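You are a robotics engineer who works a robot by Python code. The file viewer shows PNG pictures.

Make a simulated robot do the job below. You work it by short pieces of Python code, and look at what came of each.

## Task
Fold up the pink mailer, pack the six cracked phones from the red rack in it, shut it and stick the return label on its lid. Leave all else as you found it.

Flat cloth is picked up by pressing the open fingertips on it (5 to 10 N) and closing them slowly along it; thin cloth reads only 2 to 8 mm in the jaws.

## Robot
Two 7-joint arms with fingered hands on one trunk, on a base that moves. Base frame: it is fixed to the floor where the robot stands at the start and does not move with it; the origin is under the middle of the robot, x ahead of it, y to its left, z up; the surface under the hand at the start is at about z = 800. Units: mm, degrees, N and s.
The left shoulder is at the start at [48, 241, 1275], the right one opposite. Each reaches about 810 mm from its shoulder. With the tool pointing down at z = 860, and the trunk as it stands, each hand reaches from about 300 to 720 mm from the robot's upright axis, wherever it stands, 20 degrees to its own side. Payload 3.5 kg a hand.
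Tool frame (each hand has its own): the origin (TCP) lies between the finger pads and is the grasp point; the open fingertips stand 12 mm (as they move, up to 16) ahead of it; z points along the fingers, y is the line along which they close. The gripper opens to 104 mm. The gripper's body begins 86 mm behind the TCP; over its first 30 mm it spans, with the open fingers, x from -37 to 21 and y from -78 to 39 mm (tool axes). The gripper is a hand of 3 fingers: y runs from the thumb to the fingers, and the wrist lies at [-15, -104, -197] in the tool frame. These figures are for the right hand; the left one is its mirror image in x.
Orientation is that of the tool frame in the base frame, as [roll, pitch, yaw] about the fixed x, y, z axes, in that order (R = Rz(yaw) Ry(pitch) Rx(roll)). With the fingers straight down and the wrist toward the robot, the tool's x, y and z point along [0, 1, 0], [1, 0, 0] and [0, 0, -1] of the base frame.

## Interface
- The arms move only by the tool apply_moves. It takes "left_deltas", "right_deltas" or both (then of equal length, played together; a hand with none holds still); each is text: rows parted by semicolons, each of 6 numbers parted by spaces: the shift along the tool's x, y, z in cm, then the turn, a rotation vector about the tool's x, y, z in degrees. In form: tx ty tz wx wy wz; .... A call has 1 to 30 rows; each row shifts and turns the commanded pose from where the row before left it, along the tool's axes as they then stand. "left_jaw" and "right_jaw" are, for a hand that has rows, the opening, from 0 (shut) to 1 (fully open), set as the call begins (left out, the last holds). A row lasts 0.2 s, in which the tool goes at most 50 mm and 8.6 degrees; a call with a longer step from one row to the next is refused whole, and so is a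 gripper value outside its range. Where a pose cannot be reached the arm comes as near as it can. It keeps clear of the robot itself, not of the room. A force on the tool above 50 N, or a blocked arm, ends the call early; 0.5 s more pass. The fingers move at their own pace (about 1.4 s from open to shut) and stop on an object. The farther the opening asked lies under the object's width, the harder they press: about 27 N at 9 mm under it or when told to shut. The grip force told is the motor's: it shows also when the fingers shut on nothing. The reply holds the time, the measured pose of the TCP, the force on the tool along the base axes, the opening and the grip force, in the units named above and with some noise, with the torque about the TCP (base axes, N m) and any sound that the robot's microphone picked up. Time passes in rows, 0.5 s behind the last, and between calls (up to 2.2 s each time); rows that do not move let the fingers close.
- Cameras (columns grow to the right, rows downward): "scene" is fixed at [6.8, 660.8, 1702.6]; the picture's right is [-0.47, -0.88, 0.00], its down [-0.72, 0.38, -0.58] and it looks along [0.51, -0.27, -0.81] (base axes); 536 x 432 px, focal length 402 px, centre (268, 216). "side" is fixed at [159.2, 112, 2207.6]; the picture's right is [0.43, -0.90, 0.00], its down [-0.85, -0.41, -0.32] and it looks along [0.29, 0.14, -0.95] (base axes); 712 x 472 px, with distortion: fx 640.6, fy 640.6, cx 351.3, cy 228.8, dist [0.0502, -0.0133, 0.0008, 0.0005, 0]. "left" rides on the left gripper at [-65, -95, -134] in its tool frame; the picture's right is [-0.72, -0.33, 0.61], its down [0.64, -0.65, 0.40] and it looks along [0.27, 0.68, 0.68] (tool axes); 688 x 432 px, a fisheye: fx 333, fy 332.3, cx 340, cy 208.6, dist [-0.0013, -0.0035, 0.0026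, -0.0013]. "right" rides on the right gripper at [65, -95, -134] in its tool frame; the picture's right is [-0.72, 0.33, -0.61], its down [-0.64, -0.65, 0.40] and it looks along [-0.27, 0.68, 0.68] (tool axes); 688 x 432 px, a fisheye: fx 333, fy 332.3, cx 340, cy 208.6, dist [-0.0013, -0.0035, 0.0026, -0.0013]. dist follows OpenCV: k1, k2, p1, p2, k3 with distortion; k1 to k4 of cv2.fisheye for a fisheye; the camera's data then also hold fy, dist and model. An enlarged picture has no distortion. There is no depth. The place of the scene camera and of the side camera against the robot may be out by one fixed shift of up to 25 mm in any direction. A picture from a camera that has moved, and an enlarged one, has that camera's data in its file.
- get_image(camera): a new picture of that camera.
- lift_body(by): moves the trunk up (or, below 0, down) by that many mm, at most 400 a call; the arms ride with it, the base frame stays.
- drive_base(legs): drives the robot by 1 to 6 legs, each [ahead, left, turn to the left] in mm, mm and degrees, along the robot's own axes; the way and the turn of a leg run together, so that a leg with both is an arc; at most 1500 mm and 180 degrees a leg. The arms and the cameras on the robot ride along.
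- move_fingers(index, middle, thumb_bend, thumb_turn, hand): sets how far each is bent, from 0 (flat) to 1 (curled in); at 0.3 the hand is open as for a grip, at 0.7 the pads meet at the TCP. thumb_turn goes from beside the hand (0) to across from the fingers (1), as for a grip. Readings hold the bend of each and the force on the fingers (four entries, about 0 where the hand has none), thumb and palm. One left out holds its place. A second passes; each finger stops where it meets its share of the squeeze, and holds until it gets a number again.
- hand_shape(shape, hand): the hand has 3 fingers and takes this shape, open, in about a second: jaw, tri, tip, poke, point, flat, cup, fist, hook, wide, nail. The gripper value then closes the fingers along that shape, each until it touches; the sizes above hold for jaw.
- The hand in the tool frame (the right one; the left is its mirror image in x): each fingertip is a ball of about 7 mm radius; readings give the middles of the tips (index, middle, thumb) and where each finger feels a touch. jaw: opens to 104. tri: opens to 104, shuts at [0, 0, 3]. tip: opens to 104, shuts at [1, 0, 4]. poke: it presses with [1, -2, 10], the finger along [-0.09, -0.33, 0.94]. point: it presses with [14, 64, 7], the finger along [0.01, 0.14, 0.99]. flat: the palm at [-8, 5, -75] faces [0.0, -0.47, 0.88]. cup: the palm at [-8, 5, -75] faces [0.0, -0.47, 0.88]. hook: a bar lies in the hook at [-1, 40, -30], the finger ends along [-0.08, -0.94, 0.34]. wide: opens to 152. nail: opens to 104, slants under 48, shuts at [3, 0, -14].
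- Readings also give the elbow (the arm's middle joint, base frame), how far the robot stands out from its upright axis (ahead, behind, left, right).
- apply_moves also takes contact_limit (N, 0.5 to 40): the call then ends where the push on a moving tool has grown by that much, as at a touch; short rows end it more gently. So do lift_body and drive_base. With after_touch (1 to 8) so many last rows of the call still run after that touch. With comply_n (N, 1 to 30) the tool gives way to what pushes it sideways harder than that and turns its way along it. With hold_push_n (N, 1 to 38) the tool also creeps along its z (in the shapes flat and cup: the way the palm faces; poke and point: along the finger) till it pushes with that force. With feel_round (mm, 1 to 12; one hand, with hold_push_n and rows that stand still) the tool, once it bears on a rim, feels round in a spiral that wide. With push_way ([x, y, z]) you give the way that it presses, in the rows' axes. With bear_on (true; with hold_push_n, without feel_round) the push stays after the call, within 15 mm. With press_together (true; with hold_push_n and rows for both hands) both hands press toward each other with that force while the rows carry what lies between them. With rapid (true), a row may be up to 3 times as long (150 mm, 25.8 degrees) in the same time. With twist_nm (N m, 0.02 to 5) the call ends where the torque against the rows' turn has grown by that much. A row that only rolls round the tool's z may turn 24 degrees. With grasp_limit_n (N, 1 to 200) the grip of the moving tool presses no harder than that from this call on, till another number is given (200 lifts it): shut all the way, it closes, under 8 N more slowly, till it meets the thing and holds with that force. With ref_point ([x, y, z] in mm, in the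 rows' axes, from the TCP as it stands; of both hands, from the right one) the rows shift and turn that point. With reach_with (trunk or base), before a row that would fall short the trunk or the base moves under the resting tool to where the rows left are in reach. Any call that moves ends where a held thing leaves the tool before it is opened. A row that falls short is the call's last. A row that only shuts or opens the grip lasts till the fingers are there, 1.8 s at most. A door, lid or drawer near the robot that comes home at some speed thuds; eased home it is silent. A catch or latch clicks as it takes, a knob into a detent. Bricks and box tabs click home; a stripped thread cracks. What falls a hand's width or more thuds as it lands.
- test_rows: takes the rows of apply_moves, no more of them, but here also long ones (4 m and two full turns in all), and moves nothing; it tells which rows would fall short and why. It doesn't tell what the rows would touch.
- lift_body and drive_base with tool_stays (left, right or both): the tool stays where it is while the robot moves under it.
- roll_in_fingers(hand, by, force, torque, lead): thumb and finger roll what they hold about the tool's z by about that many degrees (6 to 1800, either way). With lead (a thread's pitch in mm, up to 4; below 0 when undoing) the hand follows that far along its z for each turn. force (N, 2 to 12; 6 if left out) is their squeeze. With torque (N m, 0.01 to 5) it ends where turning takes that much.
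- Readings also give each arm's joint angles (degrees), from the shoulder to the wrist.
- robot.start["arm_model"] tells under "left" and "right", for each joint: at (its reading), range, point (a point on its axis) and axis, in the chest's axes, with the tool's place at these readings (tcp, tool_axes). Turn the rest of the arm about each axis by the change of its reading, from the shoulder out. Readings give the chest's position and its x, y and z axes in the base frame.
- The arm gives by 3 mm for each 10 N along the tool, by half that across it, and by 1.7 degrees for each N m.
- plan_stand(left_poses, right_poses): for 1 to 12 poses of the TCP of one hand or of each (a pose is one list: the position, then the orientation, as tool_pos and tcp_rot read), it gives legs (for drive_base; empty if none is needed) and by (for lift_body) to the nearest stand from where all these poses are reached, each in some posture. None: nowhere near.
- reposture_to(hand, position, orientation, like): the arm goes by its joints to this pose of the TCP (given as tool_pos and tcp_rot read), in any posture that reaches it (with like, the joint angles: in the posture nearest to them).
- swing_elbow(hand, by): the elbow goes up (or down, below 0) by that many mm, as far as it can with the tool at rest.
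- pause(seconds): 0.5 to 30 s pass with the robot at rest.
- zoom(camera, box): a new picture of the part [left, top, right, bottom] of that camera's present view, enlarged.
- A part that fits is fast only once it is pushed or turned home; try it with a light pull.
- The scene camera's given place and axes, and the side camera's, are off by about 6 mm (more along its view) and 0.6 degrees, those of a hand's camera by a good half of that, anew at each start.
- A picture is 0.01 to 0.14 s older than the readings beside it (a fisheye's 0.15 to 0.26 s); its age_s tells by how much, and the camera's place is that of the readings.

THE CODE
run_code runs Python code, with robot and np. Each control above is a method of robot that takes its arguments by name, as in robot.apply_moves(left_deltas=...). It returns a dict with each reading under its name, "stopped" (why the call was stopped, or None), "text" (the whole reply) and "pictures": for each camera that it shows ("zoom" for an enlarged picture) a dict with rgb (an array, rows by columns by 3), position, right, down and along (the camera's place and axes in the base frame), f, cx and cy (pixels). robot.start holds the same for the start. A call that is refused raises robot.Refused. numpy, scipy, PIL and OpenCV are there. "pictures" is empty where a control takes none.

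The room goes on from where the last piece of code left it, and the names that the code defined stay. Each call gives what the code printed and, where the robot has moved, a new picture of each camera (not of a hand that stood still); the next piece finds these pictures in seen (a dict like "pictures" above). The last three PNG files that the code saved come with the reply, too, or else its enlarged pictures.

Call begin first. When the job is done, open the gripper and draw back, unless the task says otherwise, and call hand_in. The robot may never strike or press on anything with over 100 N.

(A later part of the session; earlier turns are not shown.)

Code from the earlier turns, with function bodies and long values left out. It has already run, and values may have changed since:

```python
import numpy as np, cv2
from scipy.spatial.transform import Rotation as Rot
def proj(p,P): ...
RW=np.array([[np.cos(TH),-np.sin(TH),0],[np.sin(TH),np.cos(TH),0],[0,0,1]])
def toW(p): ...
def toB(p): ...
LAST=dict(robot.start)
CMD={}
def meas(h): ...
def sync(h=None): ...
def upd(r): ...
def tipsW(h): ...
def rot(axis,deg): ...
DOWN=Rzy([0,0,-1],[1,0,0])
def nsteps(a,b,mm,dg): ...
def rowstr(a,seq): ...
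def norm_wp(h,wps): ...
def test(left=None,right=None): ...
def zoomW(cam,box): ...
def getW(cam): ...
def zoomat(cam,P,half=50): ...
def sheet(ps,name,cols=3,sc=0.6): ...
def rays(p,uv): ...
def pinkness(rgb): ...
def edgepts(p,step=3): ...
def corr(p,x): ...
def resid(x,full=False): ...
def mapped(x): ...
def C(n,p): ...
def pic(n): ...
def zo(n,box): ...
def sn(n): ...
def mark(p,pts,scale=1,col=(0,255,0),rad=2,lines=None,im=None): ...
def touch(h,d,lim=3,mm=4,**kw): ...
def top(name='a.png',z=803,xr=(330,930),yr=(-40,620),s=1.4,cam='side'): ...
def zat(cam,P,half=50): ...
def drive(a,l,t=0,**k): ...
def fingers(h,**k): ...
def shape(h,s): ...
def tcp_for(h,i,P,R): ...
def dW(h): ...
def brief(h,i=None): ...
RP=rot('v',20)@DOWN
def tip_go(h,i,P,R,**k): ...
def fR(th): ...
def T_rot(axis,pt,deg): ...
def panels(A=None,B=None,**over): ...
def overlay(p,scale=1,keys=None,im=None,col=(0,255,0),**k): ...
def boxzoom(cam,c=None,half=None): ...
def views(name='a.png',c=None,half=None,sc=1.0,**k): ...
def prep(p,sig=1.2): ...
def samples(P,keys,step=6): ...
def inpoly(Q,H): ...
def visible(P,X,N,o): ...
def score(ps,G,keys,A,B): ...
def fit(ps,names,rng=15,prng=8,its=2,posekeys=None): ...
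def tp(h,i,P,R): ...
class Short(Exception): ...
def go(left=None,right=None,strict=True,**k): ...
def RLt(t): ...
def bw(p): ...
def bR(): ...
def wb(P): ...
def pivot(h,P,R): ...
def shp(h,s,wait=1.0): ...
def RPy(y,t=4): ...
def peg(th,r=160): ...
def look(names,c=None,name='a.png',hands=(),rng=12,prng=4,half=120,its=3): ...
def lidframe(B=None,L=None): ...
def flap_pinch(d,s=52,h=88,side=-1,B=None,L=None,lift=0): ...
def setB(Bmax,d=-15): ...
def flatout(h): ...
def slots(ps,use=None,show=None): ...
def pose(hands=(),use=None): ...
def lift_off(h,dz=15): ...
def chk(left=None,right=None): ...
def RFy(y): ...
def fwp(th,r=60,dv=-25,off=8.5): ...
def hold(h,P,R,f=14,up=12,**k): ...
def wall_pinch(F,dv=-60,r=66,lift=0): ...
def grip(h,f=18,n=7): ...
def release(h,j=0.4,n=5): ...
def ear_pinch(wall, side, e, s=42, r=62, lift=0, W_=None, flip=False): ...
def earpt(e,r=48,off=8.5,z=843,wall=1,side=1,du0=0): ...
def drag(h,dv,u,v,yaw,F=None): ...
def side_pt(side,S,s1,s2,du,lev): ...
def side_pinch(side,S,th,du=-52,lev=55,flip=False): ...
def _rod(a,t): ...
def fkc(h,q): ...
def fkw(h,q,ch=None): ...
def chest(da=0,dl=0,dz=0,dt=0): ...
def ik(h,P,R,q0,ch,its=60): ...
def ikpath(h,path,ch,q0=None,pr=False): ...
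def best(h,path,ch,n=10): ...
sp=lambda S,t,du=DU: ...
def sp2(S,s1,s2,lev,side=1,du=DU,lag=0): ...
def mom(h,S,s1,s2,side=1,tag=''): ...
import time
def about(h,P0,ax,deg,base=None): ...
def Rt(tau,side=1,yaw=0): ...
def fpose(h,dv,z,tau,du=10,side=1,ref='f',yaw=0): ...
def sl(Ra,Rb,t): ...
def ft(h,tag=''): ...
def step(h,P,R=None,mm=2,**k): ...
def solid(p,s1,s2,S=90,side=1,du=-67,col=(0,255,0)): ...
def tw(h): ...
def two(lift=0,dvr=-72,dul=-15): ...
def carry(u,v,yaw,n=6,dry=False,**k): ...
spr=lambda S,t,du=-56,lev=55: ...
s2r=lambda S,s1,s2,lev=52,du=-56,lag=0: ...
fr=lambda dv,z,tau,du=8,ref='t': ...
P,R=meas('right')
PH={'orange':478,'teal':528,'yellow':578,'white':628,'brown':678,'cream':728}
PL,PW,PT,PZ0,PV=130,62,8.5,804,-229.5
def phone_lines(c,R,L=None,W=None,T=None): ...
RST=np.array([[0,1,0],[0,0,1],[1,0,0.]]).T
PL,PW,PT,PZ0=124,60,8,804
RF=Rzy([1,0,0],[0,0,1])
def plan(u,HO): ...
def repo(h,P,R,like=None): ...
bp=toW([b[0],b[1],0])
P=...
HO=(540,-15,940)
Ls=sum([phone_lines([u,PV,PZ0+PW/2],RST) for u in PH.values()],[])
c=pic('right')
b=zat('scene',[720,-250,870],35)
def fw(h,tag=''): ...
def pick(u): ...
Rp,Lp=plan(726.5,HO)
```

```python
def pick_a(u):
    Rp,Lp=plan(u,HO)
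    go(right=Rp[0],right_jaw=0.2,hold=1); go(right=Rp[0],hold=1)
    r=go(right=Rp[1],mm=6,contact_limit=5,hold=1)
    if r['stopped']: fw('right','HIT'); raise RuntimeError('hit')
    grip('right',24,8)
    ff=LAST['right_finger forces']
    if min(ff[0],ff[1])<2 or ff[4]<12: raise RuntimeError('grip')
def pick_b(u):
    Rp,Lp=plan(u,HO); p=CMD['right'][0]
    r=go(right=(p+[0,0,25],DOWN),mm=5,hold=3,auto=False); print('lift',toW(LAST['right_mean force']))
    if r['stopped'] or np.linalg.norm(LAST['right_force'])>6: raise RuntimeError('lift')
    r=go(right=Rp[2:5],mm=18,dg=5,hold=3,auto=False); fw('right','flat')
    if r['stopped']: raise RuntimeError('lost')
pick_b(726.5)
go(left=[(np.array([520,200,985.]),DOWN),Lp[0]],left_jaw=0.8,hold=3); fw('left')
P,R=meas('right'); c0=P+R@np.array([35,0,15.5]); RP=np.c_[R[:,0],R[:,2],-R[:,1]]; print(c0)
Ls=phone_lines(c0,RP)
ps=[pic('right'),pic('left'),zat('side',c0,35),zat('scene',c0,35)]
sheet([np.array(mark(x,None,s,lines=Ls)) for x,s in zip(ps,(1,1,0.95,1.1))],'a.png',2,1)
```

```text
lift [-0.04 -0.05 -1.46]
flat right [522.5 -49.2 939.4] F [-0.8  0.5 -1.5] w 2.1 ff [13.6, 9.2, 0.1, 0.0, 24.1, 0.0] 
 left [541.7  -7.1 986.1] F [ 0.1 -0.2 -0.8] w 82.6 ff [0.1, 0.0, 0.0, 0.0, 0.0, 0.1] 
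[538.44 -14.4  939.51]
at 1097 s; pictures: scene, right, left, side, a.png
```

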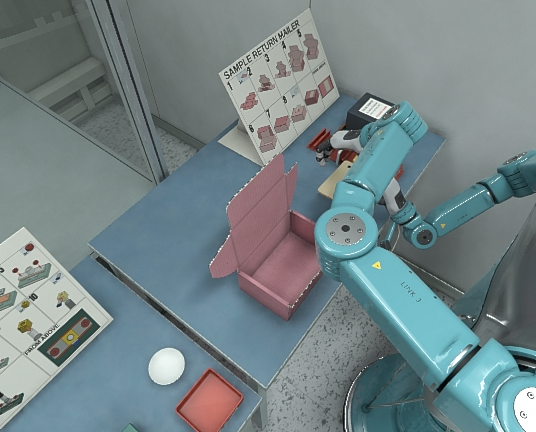

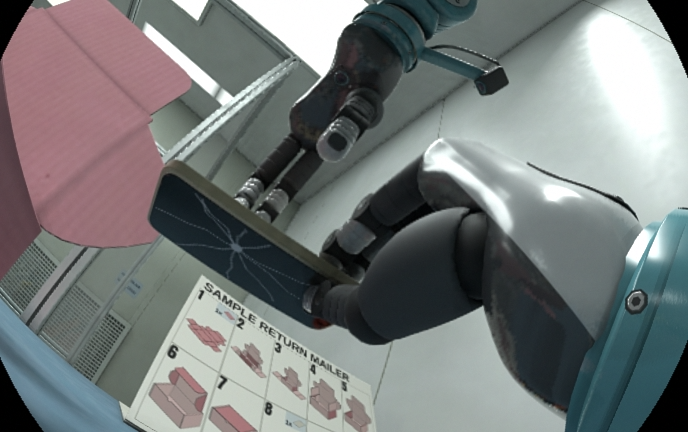

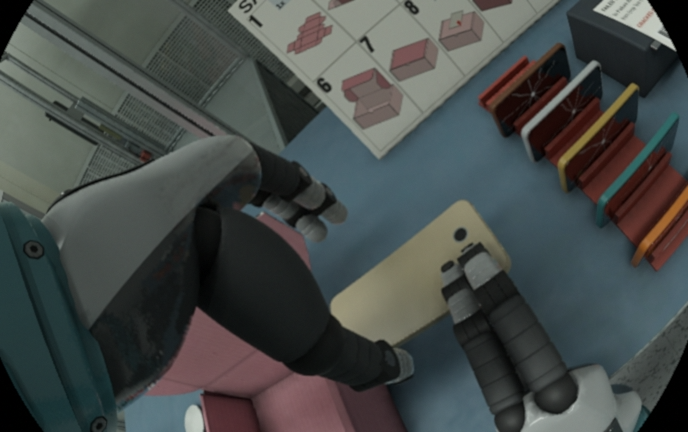

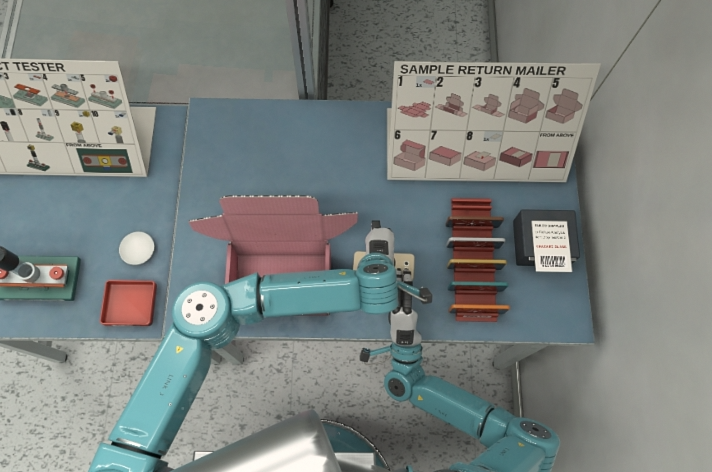

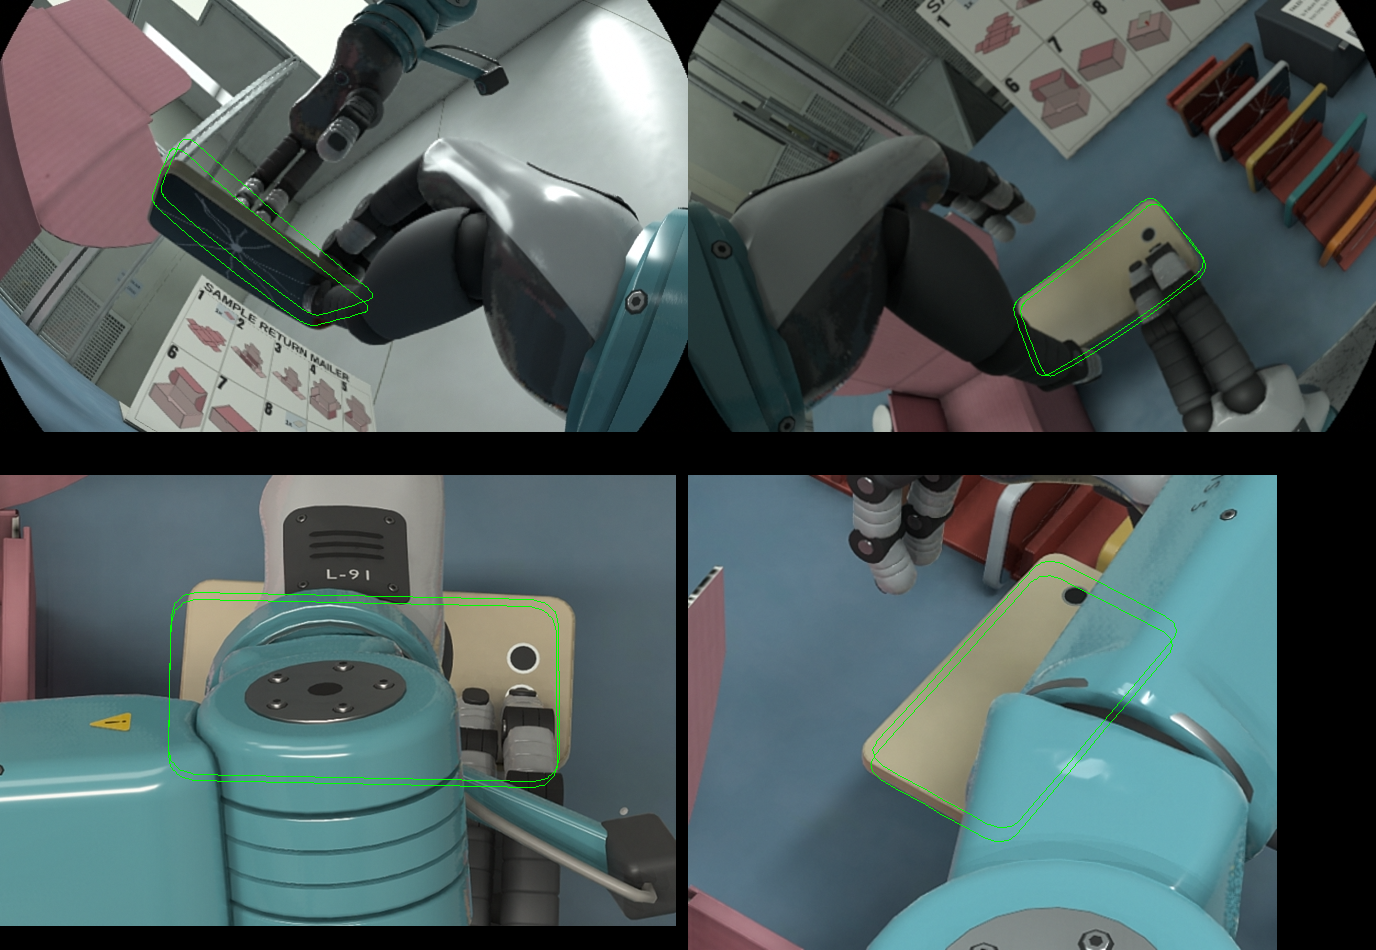

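```python
from scipy.optimize import minimize
from scipy.ndimage import gaussian_filter, map_coordinates
def grad(p,s):
    im=np.asarray(p['rgb'],float); im=np.sqrt(im+10)
    gx=np.stack([gaussian_filter(im[...,k],s,order=(0,1)) for k in range(3)]); gy=np.stack([gaussian_filter(im[...,k],s,order=(1,0)) for k in range(3)]); return gx*s,gy*s
def ph_pts():
    pts=[];tg=[]
    for x in np.linspace(-54,54,22):
        for sy in (1,-1): pts.append([x,sy*PW/2]); tg.append([1,0])
    for y in np.linspace(-22,22,12):
        for sx in (1,-1): pts.append([sx*PL/2,y]); tg.append([0,1])
    return np.array(pts),np.array(tg)
PP,PG=ph_pts()
def ph_score(ps,G,c,R):
    s=0
    for p,(gx,gy) in zip(ps,G):
        for sz in (1,-1):
            X=c+np.c_[PP,np.full(len(PP),sz*(PT/2-0.5))]@R.T; Tn=np.c_[PG,np.zeros(len(PP))]@R.T
            out=np.c_[PG[:,1]*np.sign(PP[:,0]),PG[:,0]*np.sign(PP[:,1]),np.zeros(len(PP))]@R.T; V=p['position']-X
            vis=((V*out).sum(1)>0)|((V@R[:,2])*sz>0)
            q=proj(p,X); d=proj(p,X+Tn)-q; d/=np.linalg.norm(d,axis=1)[:,None]
            g=np.sqrt(sum((map_coordinates(gx[k],[q[:,1],q[:,0]],order=1)*-d[:,1]+map_coordinates(gy[k],[q[:,1],q[:,0]],order=1)*d[:,0])**2 for k in range(3)))
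            s+=(np.tanh(g/0.8)*vis).sum()
    return s
def ph_fit(ps,c,R,sig=(5,2.5,1.3),free=(1,1,1,1,1,1)):
    x=np.zeros(6); free=np.array(free,float)
    for s in sig:
        G=[grad(p,s) for p in ps]
        f=lambda x: -ph_score(ps,G,c+(x*free)[:3],Rot.from_rotvec(np.radians((x*free)[3:])).as_matrix()@R)+0.02*(x**2).sum()
        r=minimize(f,x,method='Nelder-Mead',options=dict(initial_simplex=np.vstack([x,x+np.eye(6)*s*0.8]),maxfev=350,xatol=0.1,fatol=0.05)); x=r.x*free
    return c+x[:3],Rot.from_rotvec(np.radians(x[3:])).as_matrix()@R,x
t0=time.time()
R1=rot('u',-5)@RP; c1=c0+[1,0,-3]
for sub in ([0],[0,1],[0,1,2,3]):
    cf,Rf,x=ph_fit([ps[i] for i in sub],c1,R1); print(sub,cf,np.degrees(Rot.from_matrix(Rf@np.array([[0,1,0],[1,0,0],[0,0,-1.]]).T).as_rotvec()),time.time()-t0)
    if sub==[0,1]: cK,RK=cf,Rf
Ls=phone_lines(cK,RK)
sheet([np.array(mark(x,None,s,lines=Ls)) for x,s in zip(ps,(1,1,0.95,1.1))],'a.png',2,1)
```

```text
[0] [544.39 -17.34 936.86] [-3.95  2.02 -4.32] 1.1221117973327637
[0, 1] [543.9  -13.03 935.39] [-4.51  3.24 -3.02] 3.4374804496765137
[0, 1, 2, 3] [542.59 -18.05 938.71] [-4.18  9.14 -4.33] 7.310767650604248
at 1097 s; pictures: a.png
```

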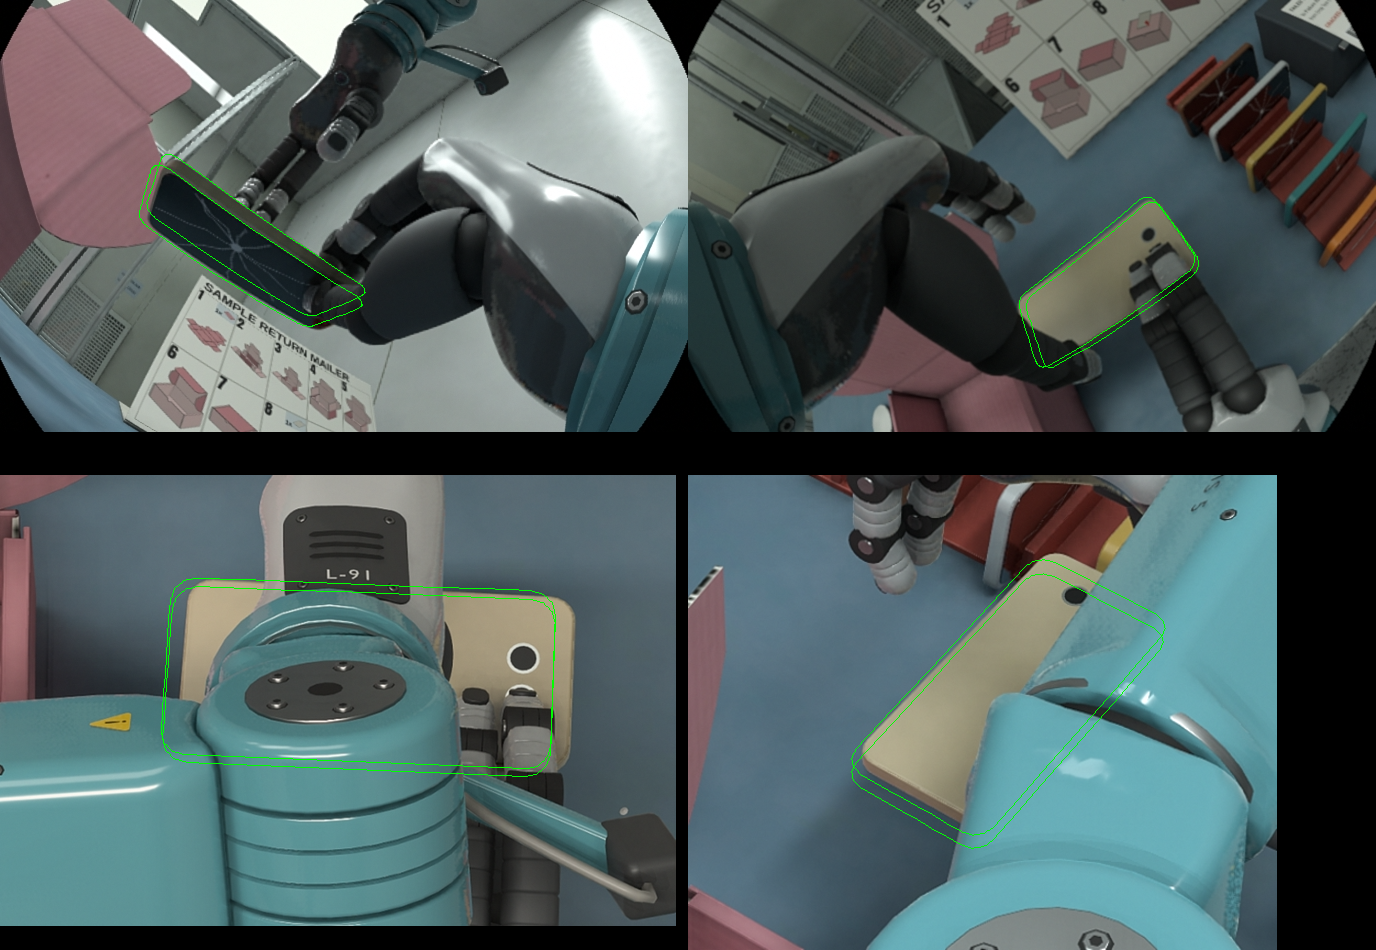

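```python
RPH=np.array([[0,1,0],[1,0,0],[0,0,-1.]]).T
cf=np.array([544,-16,936.5]); Rf=Rot.from_rotvec(np.radians([-4.2,2.3,-3.6])).as_matrix()@RPH
P,R=meas('right'); GR_c=R.T@(cf-P); GR_R=R.T@Rf; print(GR_c)
def level(h,c,gc,gR):
    R=RPH@gR.T; return (np.asarray(c,float)-R@gc,R)
HP=level('right',HO,GR_c,GR_R)
go(right=HP,mm=4,dg=2,hold=2,auto=False); fw('right')
P,R=meas('right'); c0=P+R@GR_c; print(c0)
go(left=(c0+[0,8,25],DOWN),mm=8,hold=1); go(left=(c0+[0,8,3.5],DOWN),mm=5,hold=3,contact_limit=2); fw('left'); print(tipsW('left'))
ps=[zat('right',c0+[0,8,0],75),zat('left',c0+[0,0,0],110),zat('scene',c0,28)]
Ls=phone_lines(c0,R@GR_R)
sheet([np.array(mark(x,tipsW('left'),s,lines=Ls)) for x,s in zip(ps,(1,1,1.2))],'a.png',3,0.85)
```

```text
[33.44 -2.98 21.08]
 right [520.6 -47.5 939.5] F [ 0.7  0.1 -0.8] w 2.5 ff [13.9, 8.9, 0.1, 0.0, 23.9, 0.0] 
[539.97 -12.96 939.86]
dev left [-2.76 -0.14  1.24]
 left [539.4  -4.9 943.1] F [ 0.1 -0.3  0.8] w 82.6 ff [0.0, 0.0, 0.1, 0.0, 0.1, 0.0] 
[[587.69  -9.83 938.23]
 [587.01   6.66 938.99]
 [490.67  -5.05 940.56]]
at 1101 s; pictures: scene, right, left, side, a.png
```

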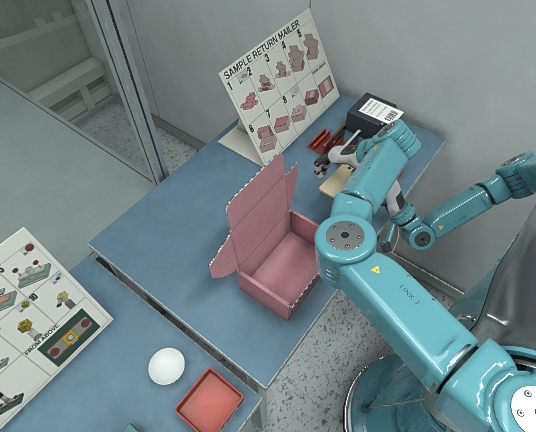

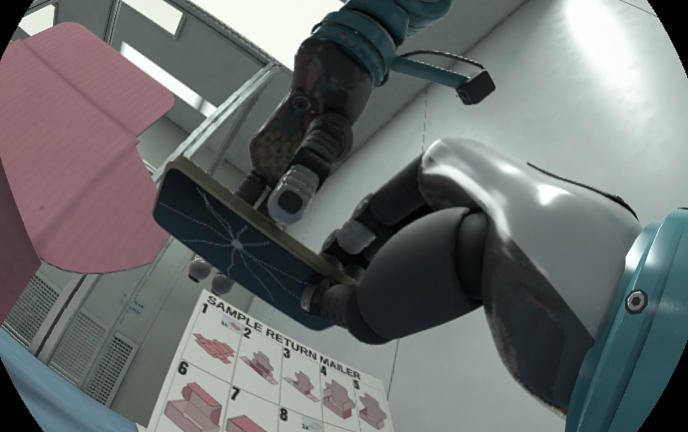

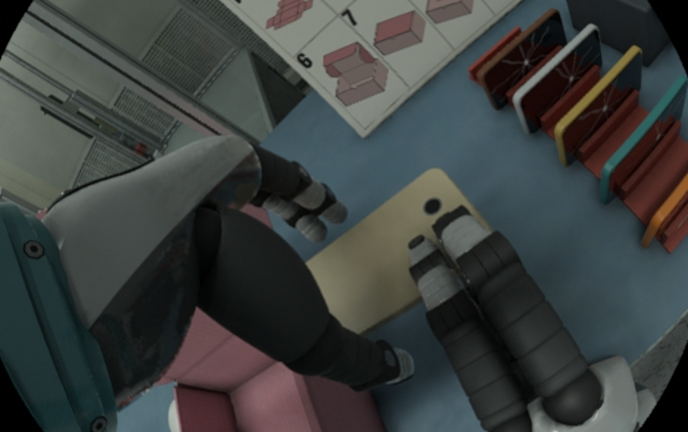

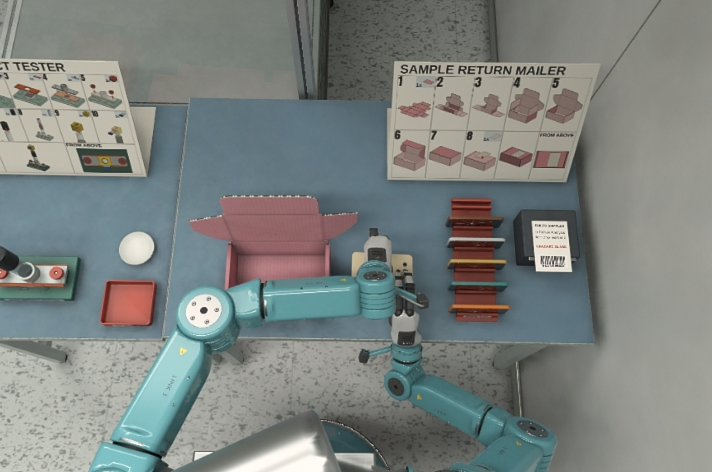

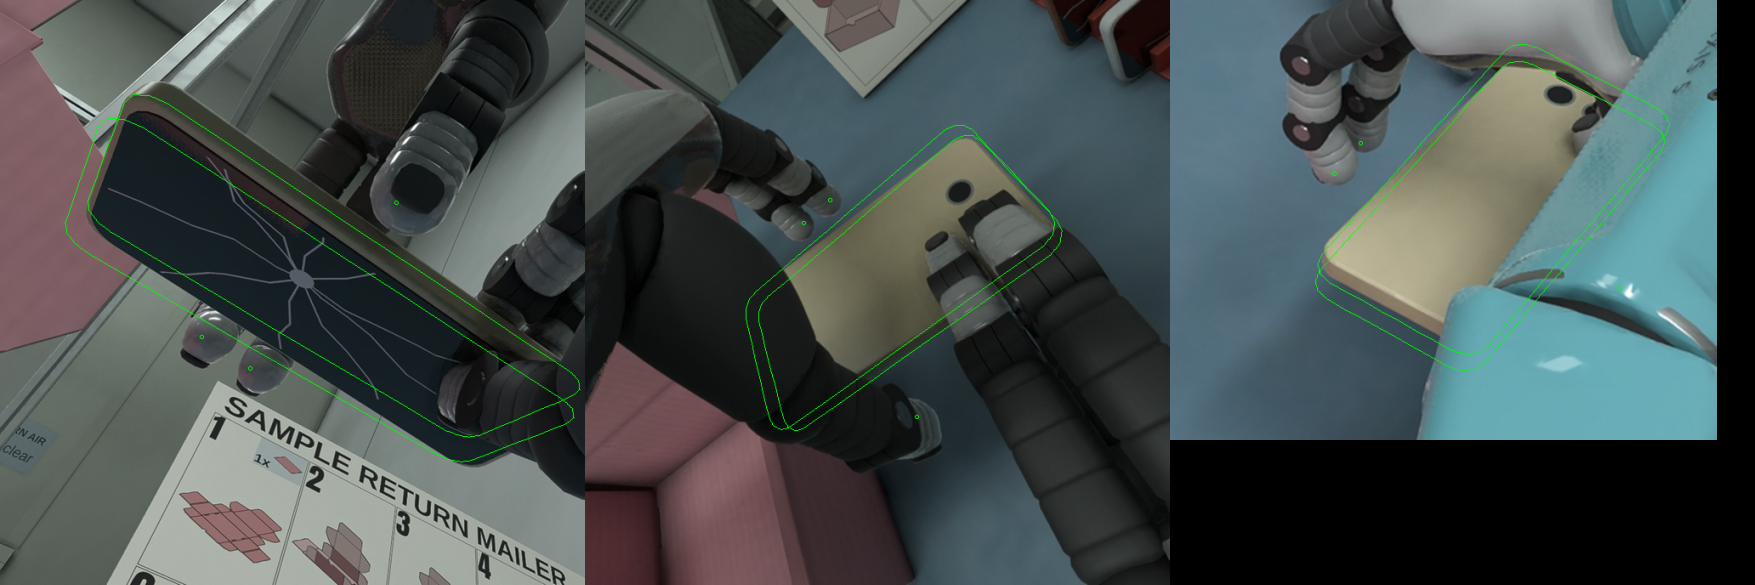

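```python
go(left=(c0+[0,8,2.5],DOWN),left_jaw=0.45,grasp_limit_n=16,hold=7,auto=False); fw('left'); fw('right'); print(LAST['left_touch'],LAST['left_fingertips'])
ps=[zat('right',c0+[0,8,0],75),zat('left',c0+[0,0,0],110),zat('scene',c0,28)]
sheet([x['rgb'] for x in ps],'a.png',3,0.85)
```

```text
left [539.4  -4.9 943.2] F [0.3 0.6 0.1] w 51.8 ff [9.4, 6.0, 0.0, 0.0, 15.1, 0.0] 
 right [520.4 -47.6 939.5] F [-0.2  0.1 -0.8] w 2.5 ff [14.9, 7.6, 0.0, 0.0, 23.6, 0.0] 
[[-6.4, 27.8, 4.5], [11.2, 29.1, 4.1], [-0.2, -29.6, 2.6]] [[-5.9, 32.7, 4.0], [11.2, 32.7, 4.2], [-0.5, -35.3, 2.9]]
at 1103 s; pictures: scene, left, side, a.png
```

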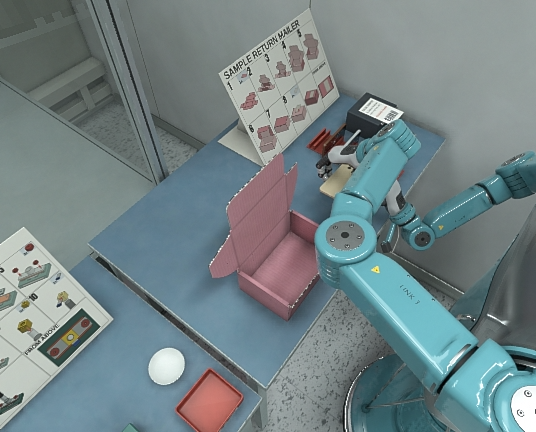

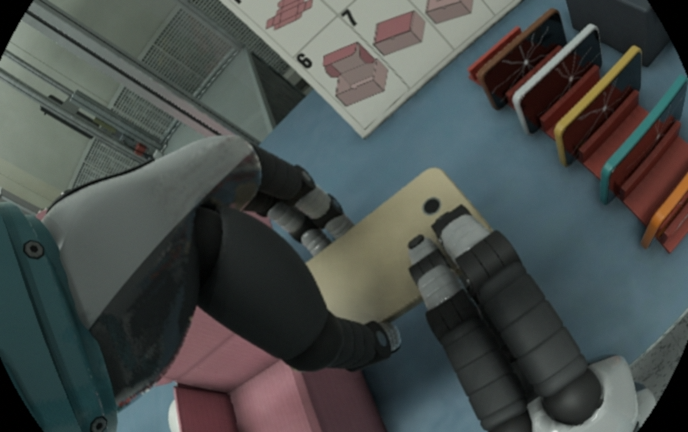

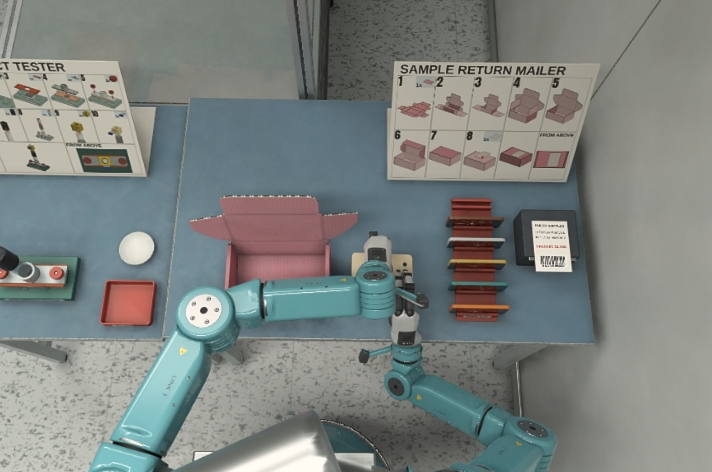

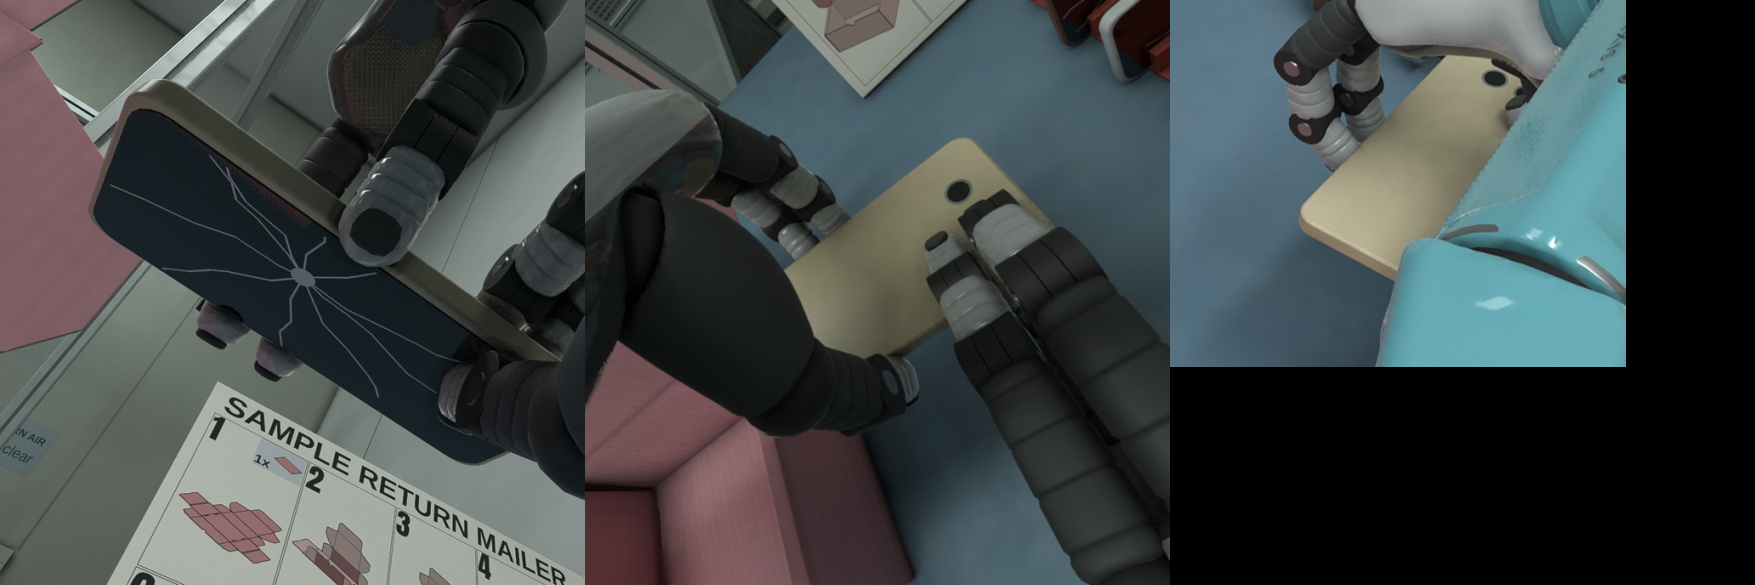

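```python
def letgo_right():
    release('right',0.28,5)
    P,R=CMD['right']; go(right=(P-45*R[:,2],R),mm=10,hold=3,auto=False); fw('left','holds')
    ff=LAST['left_finger forces']
    if min(ff[0],ff[1])<1.5: raise RuntimeError('left grip')
RB=bR()@DOWN
def to_box(z):
    r=go(left=[(bw([-6,-100,950]),DOWN),(bw([-1,10,935]),RB)],mm=18,hold=1,auto=False)
    if r['stopped']: raise RuntimeError('lost')
    go(left=(bw([-1,10,905]),RB),mm=10,hold=1)
    r=go(left=(bw([-1,10,z]),RB),mm=6,contact_limit=3,hold=2); fw('left'); print(wb(meas('left')[0]))
    return r
letgo_right(); to_box(826)
ps=[pic('left'),zat('side',bw([0,0,820]),45),zat('scene',bw([0,0,820]),45)]
sheet([x['rgb'] for x in ps],'a.png',3,0.9)
```

```text
holds left [539.7  -4.8 942.6] F [-0.1 -0.7 -0.1] w 51.4 ff [8.4, 5.4, 0.0, 0.0, 13.7, 0.0] 
 left [537.1 218.5 826.2] F [ 0.8 -0.6 -0.8] w 51.3 ff [7.4, 5.6, 0.0, 0.0, 13.1, 0.1] 
[  0.73  10.88 826.2 ]
at 1115 s; pictures: scene, right, left, side, a.png
```

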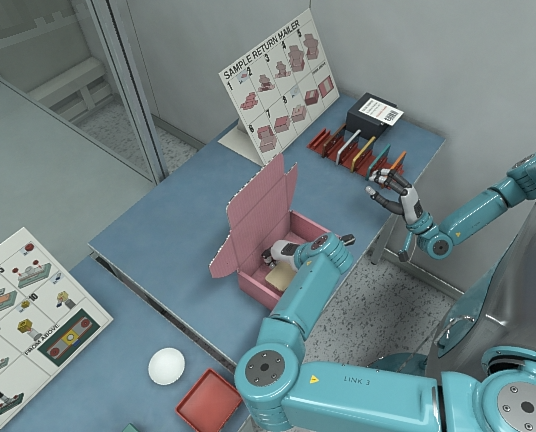

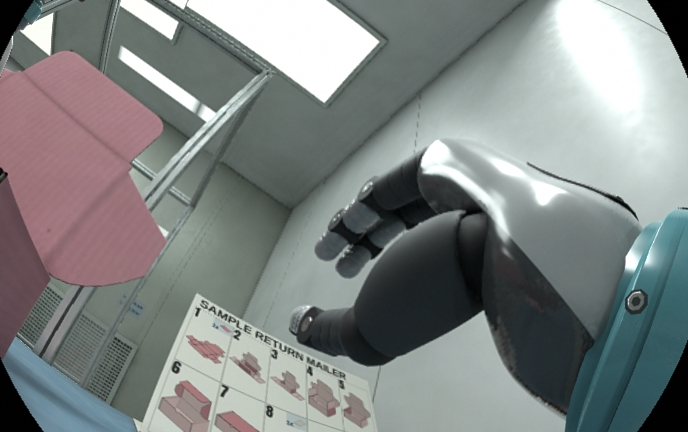

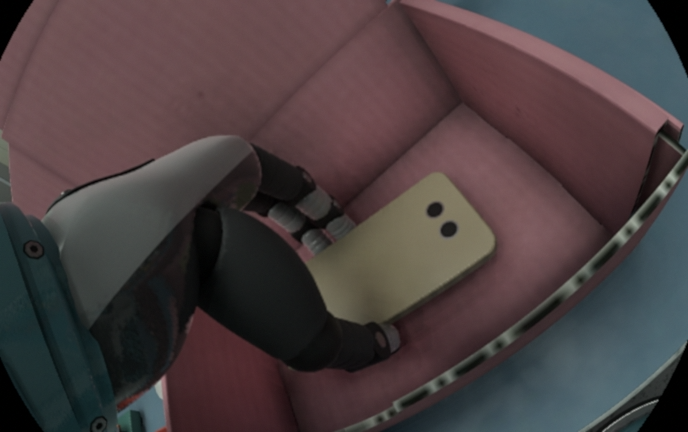

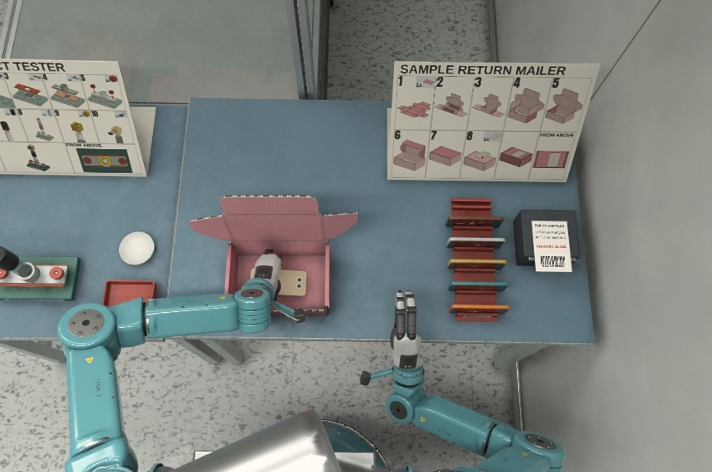

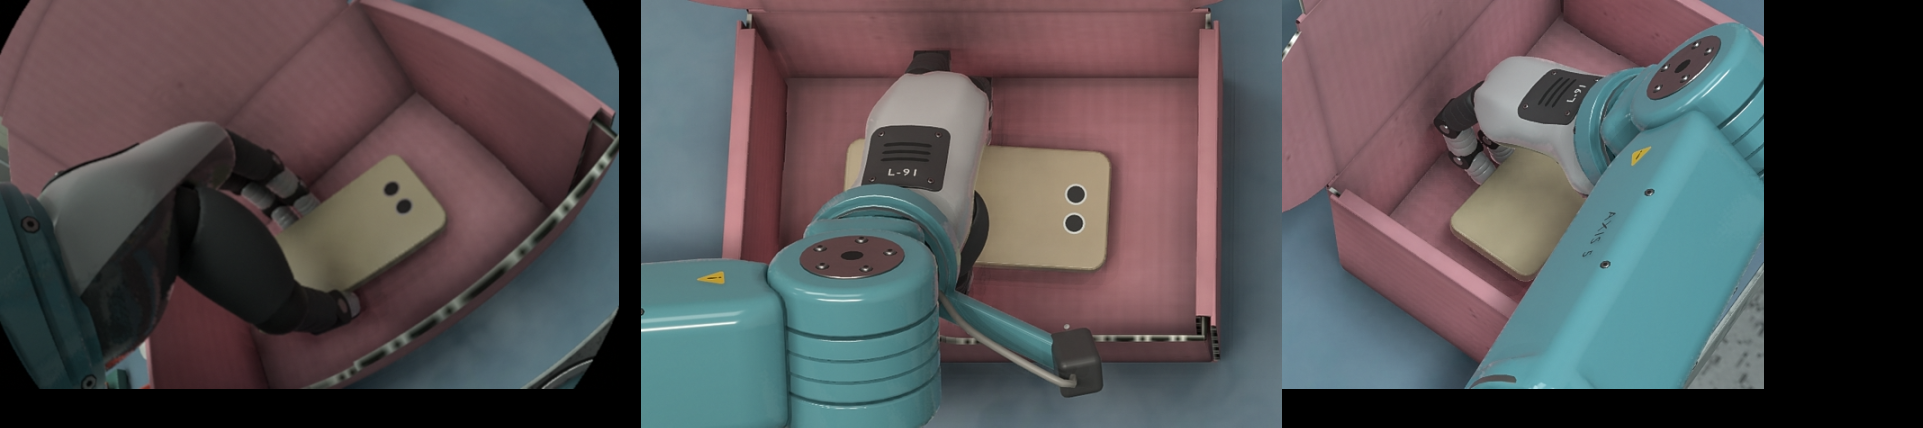

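```python
def set_down(maxd=20):
    r=touch('left',[0,0,-maxd],2.5,2,quiet=True); print('down',wb(meas('left')[0]),r['stopped'],LAST['left_finger forces'])
    if not r['stopped']: raise RuntimeError('no touch')
    sync('left'); r=go(left=CMD['left'],left_jaw=0.66,hold=5,auto=False)
    p=CMD['left'][0]; go(left=[(p+[0,0,30],None)],mm=6,auto=False); go(left=(bw([-12,10,950]),RB),mm=15,hold=1)
set_down()
def goto_rack(u):
    Rp,Lp=plan(u,HO)
    way=[(np.array([max(u-60,560),-170,960.]),sl(DOWN,RF,0.3)),Rp[0]]
    chk(right=way); go(right=way,right_jaw=0.2)
goto_rack(676.5); pick_a(676.5)
ps=[pic('left'),zat('side',bw([0,0,820]),45),pic('right')]
sheet([x['rgb'] for x in ps],'a.png',3,0.9)
```

```text
down [ -1.87   8.9  814.9 ] stopped in row 9 (left hand): the force on the tool changed by as much as was asked; the commanded pose now lies on the row's line, as far along as the tool got [9.1, 5.0, 0.0, 0.0, 12.3, 0.1]
dev right [-1.25  2.73  1.3 ]
grip right 2.3 [16.5, 7.0, 0.0, 0.0, 22.7, 0.0]
at 1133 s; pictures: scene, right, left, side, a.png
```

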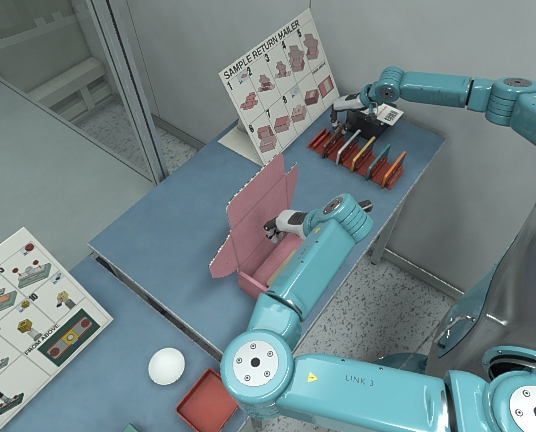

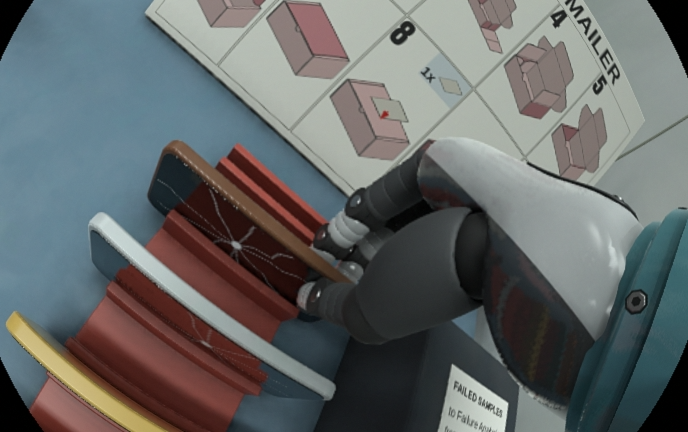

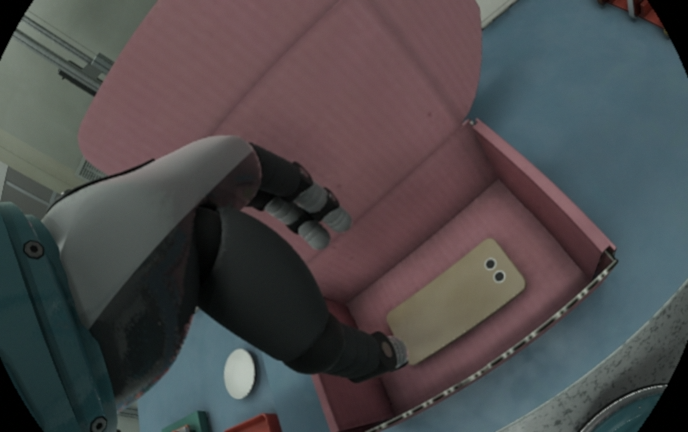

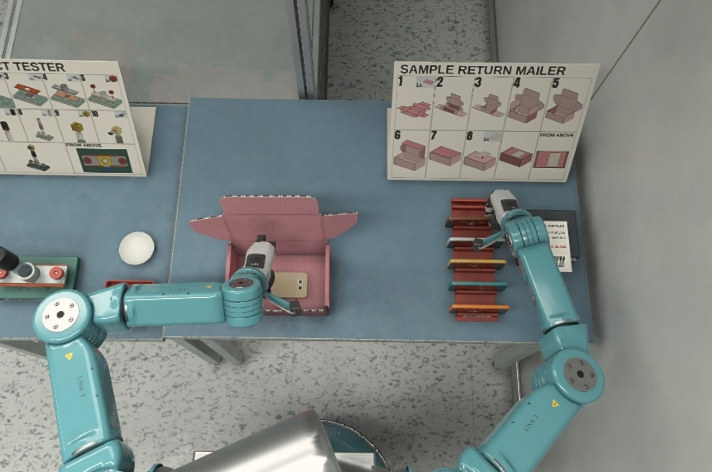

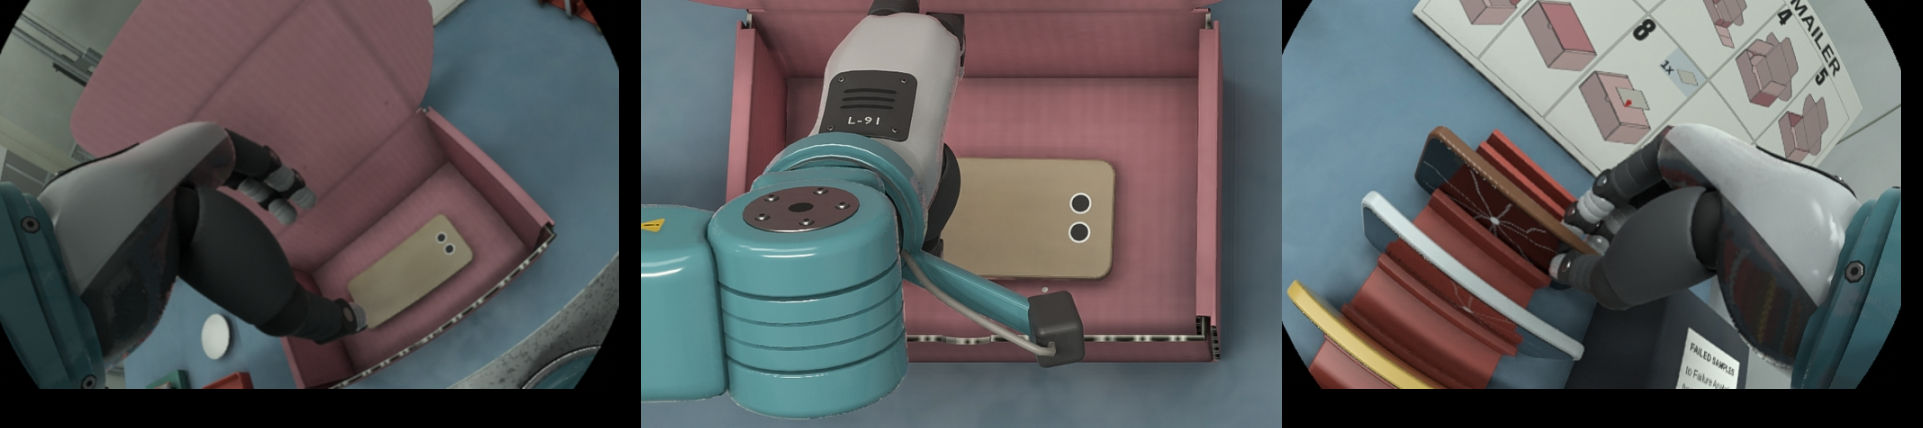

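```python
GR0=(GR_c.copy(),GR_R.copy())
def handover(u):
    Rp,Lp=plan(u,HO); p=CMD['right'][0]
    r=go(right=(p+[0,0,25],DOWN),mm=5,hold=3,auto=False); print('lift',toW(LAST['right_mean force']))
    if r['stopped'] or np.linalg.norm(LAST['right_force'])>6: raise RuntimeError('lift')
    way=Rp[2:4]+[level('right',HO,*GR0)]; chk(right=way)
    r=go(right=way,mm=18,dg=5,hold=4,auto=False)
    if r['stopped']: raise RuntimeError('lost')
    P,R=meas('right'); pr=pic('right')
    cf,Rf,x=ph_fit([pr],P+R@GR0[0],R@GR0[1],sig=(4,2.2,1.3)); print('fit',x)
    if np.abs(x[:3]).max()>7 or np.abs(x[3:]).max()>8: raise RuntimeError('fit')
    im0=np.array(mark(pr,None,1,lines=phone_lines(cf,Rf)))
    gc,gR=R.T@(cf-P),R.T@Rf
    go(right=level('right',HO,gc,gR),mm=4,dg=2,hold=2,auto=False,quiet=True)
    P,R=meas('right'); c0=P+R@gc
    go(left=[(np.array([525,60,990.]),DOWN),(c0+[0,8,45],DOWN)],left_jaw=0.8,hold=1,quiet=True)
    go(left=(c0+[0,8,22],DOWN),mm=8,hold=1,quiet=True); r=go(left=(c0+[0,8,3],DOWN),mm=5,hold=3,contact_limit=2,quiet=True)
    if r['stopped']: raise RuntimeError('left hit')
    go(left=CMD['left'],left_jaw=0.45,grasp_limit_n=16,hold=7,auto=False); fw('left'); T=LAST['left_touch']; print(T)
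    im1=zat('right',c0+[0,8,0],75)['rgb']; sheet([im0,im1],'b.png',2,0.8)
    if any(t is None for t in T) or max(abs(t[2]-f[2]) for t,f in zip(T,LAST['left_fingertips']))>2.6: raise RuntimeError('contacts')
def place(k):
    letgo_right(); r=to_box(815+8*k+7)
    if r['stopped']: raise RuntimeError('hit in box')
    set_down()
handover(676.5); place(1)
ps=[pic('left'),zat('side',bw([0,0,820]),45)]
sheet([x['rgb'] for x in ps],'a.png',3,0.9)
```

```text
lift [-0.39  0.03 -1.23]
fit [-0.67  4.7   1.71 -0.63  0.36 -0.7 ]
 left [538.9  -5.8 944.4] F [-0.9  0.3  0.9] w 47.8 ff [0.4, 2.7, 0.1, 0.1, 2.2, 0.0] 
[[-5.5, 28.4, 10.3], [14.5, 30.4, 11.6], [-0.7, -27.6, 4.2]]
Traceback (most recent call last):
  File "code158", line 26, in <module>
    handover(676.5); place(1)
    ~~~~~~~~^^^^^^^
  File "code158", line 21, in handover
    if any(t is None for t in T) or max(abs(t[2]-f[2]) for t,f in zip(T,LAST['left_fingertips']))>2.6: raise RuntimeError('contacts')
                                                                                                       ^^^^^^^^^^^^^^^^^^^^^^^^^^^^^^
RuntimeError: contacts
at 1150 s; pictures: scene, right, left, side, b.png
```

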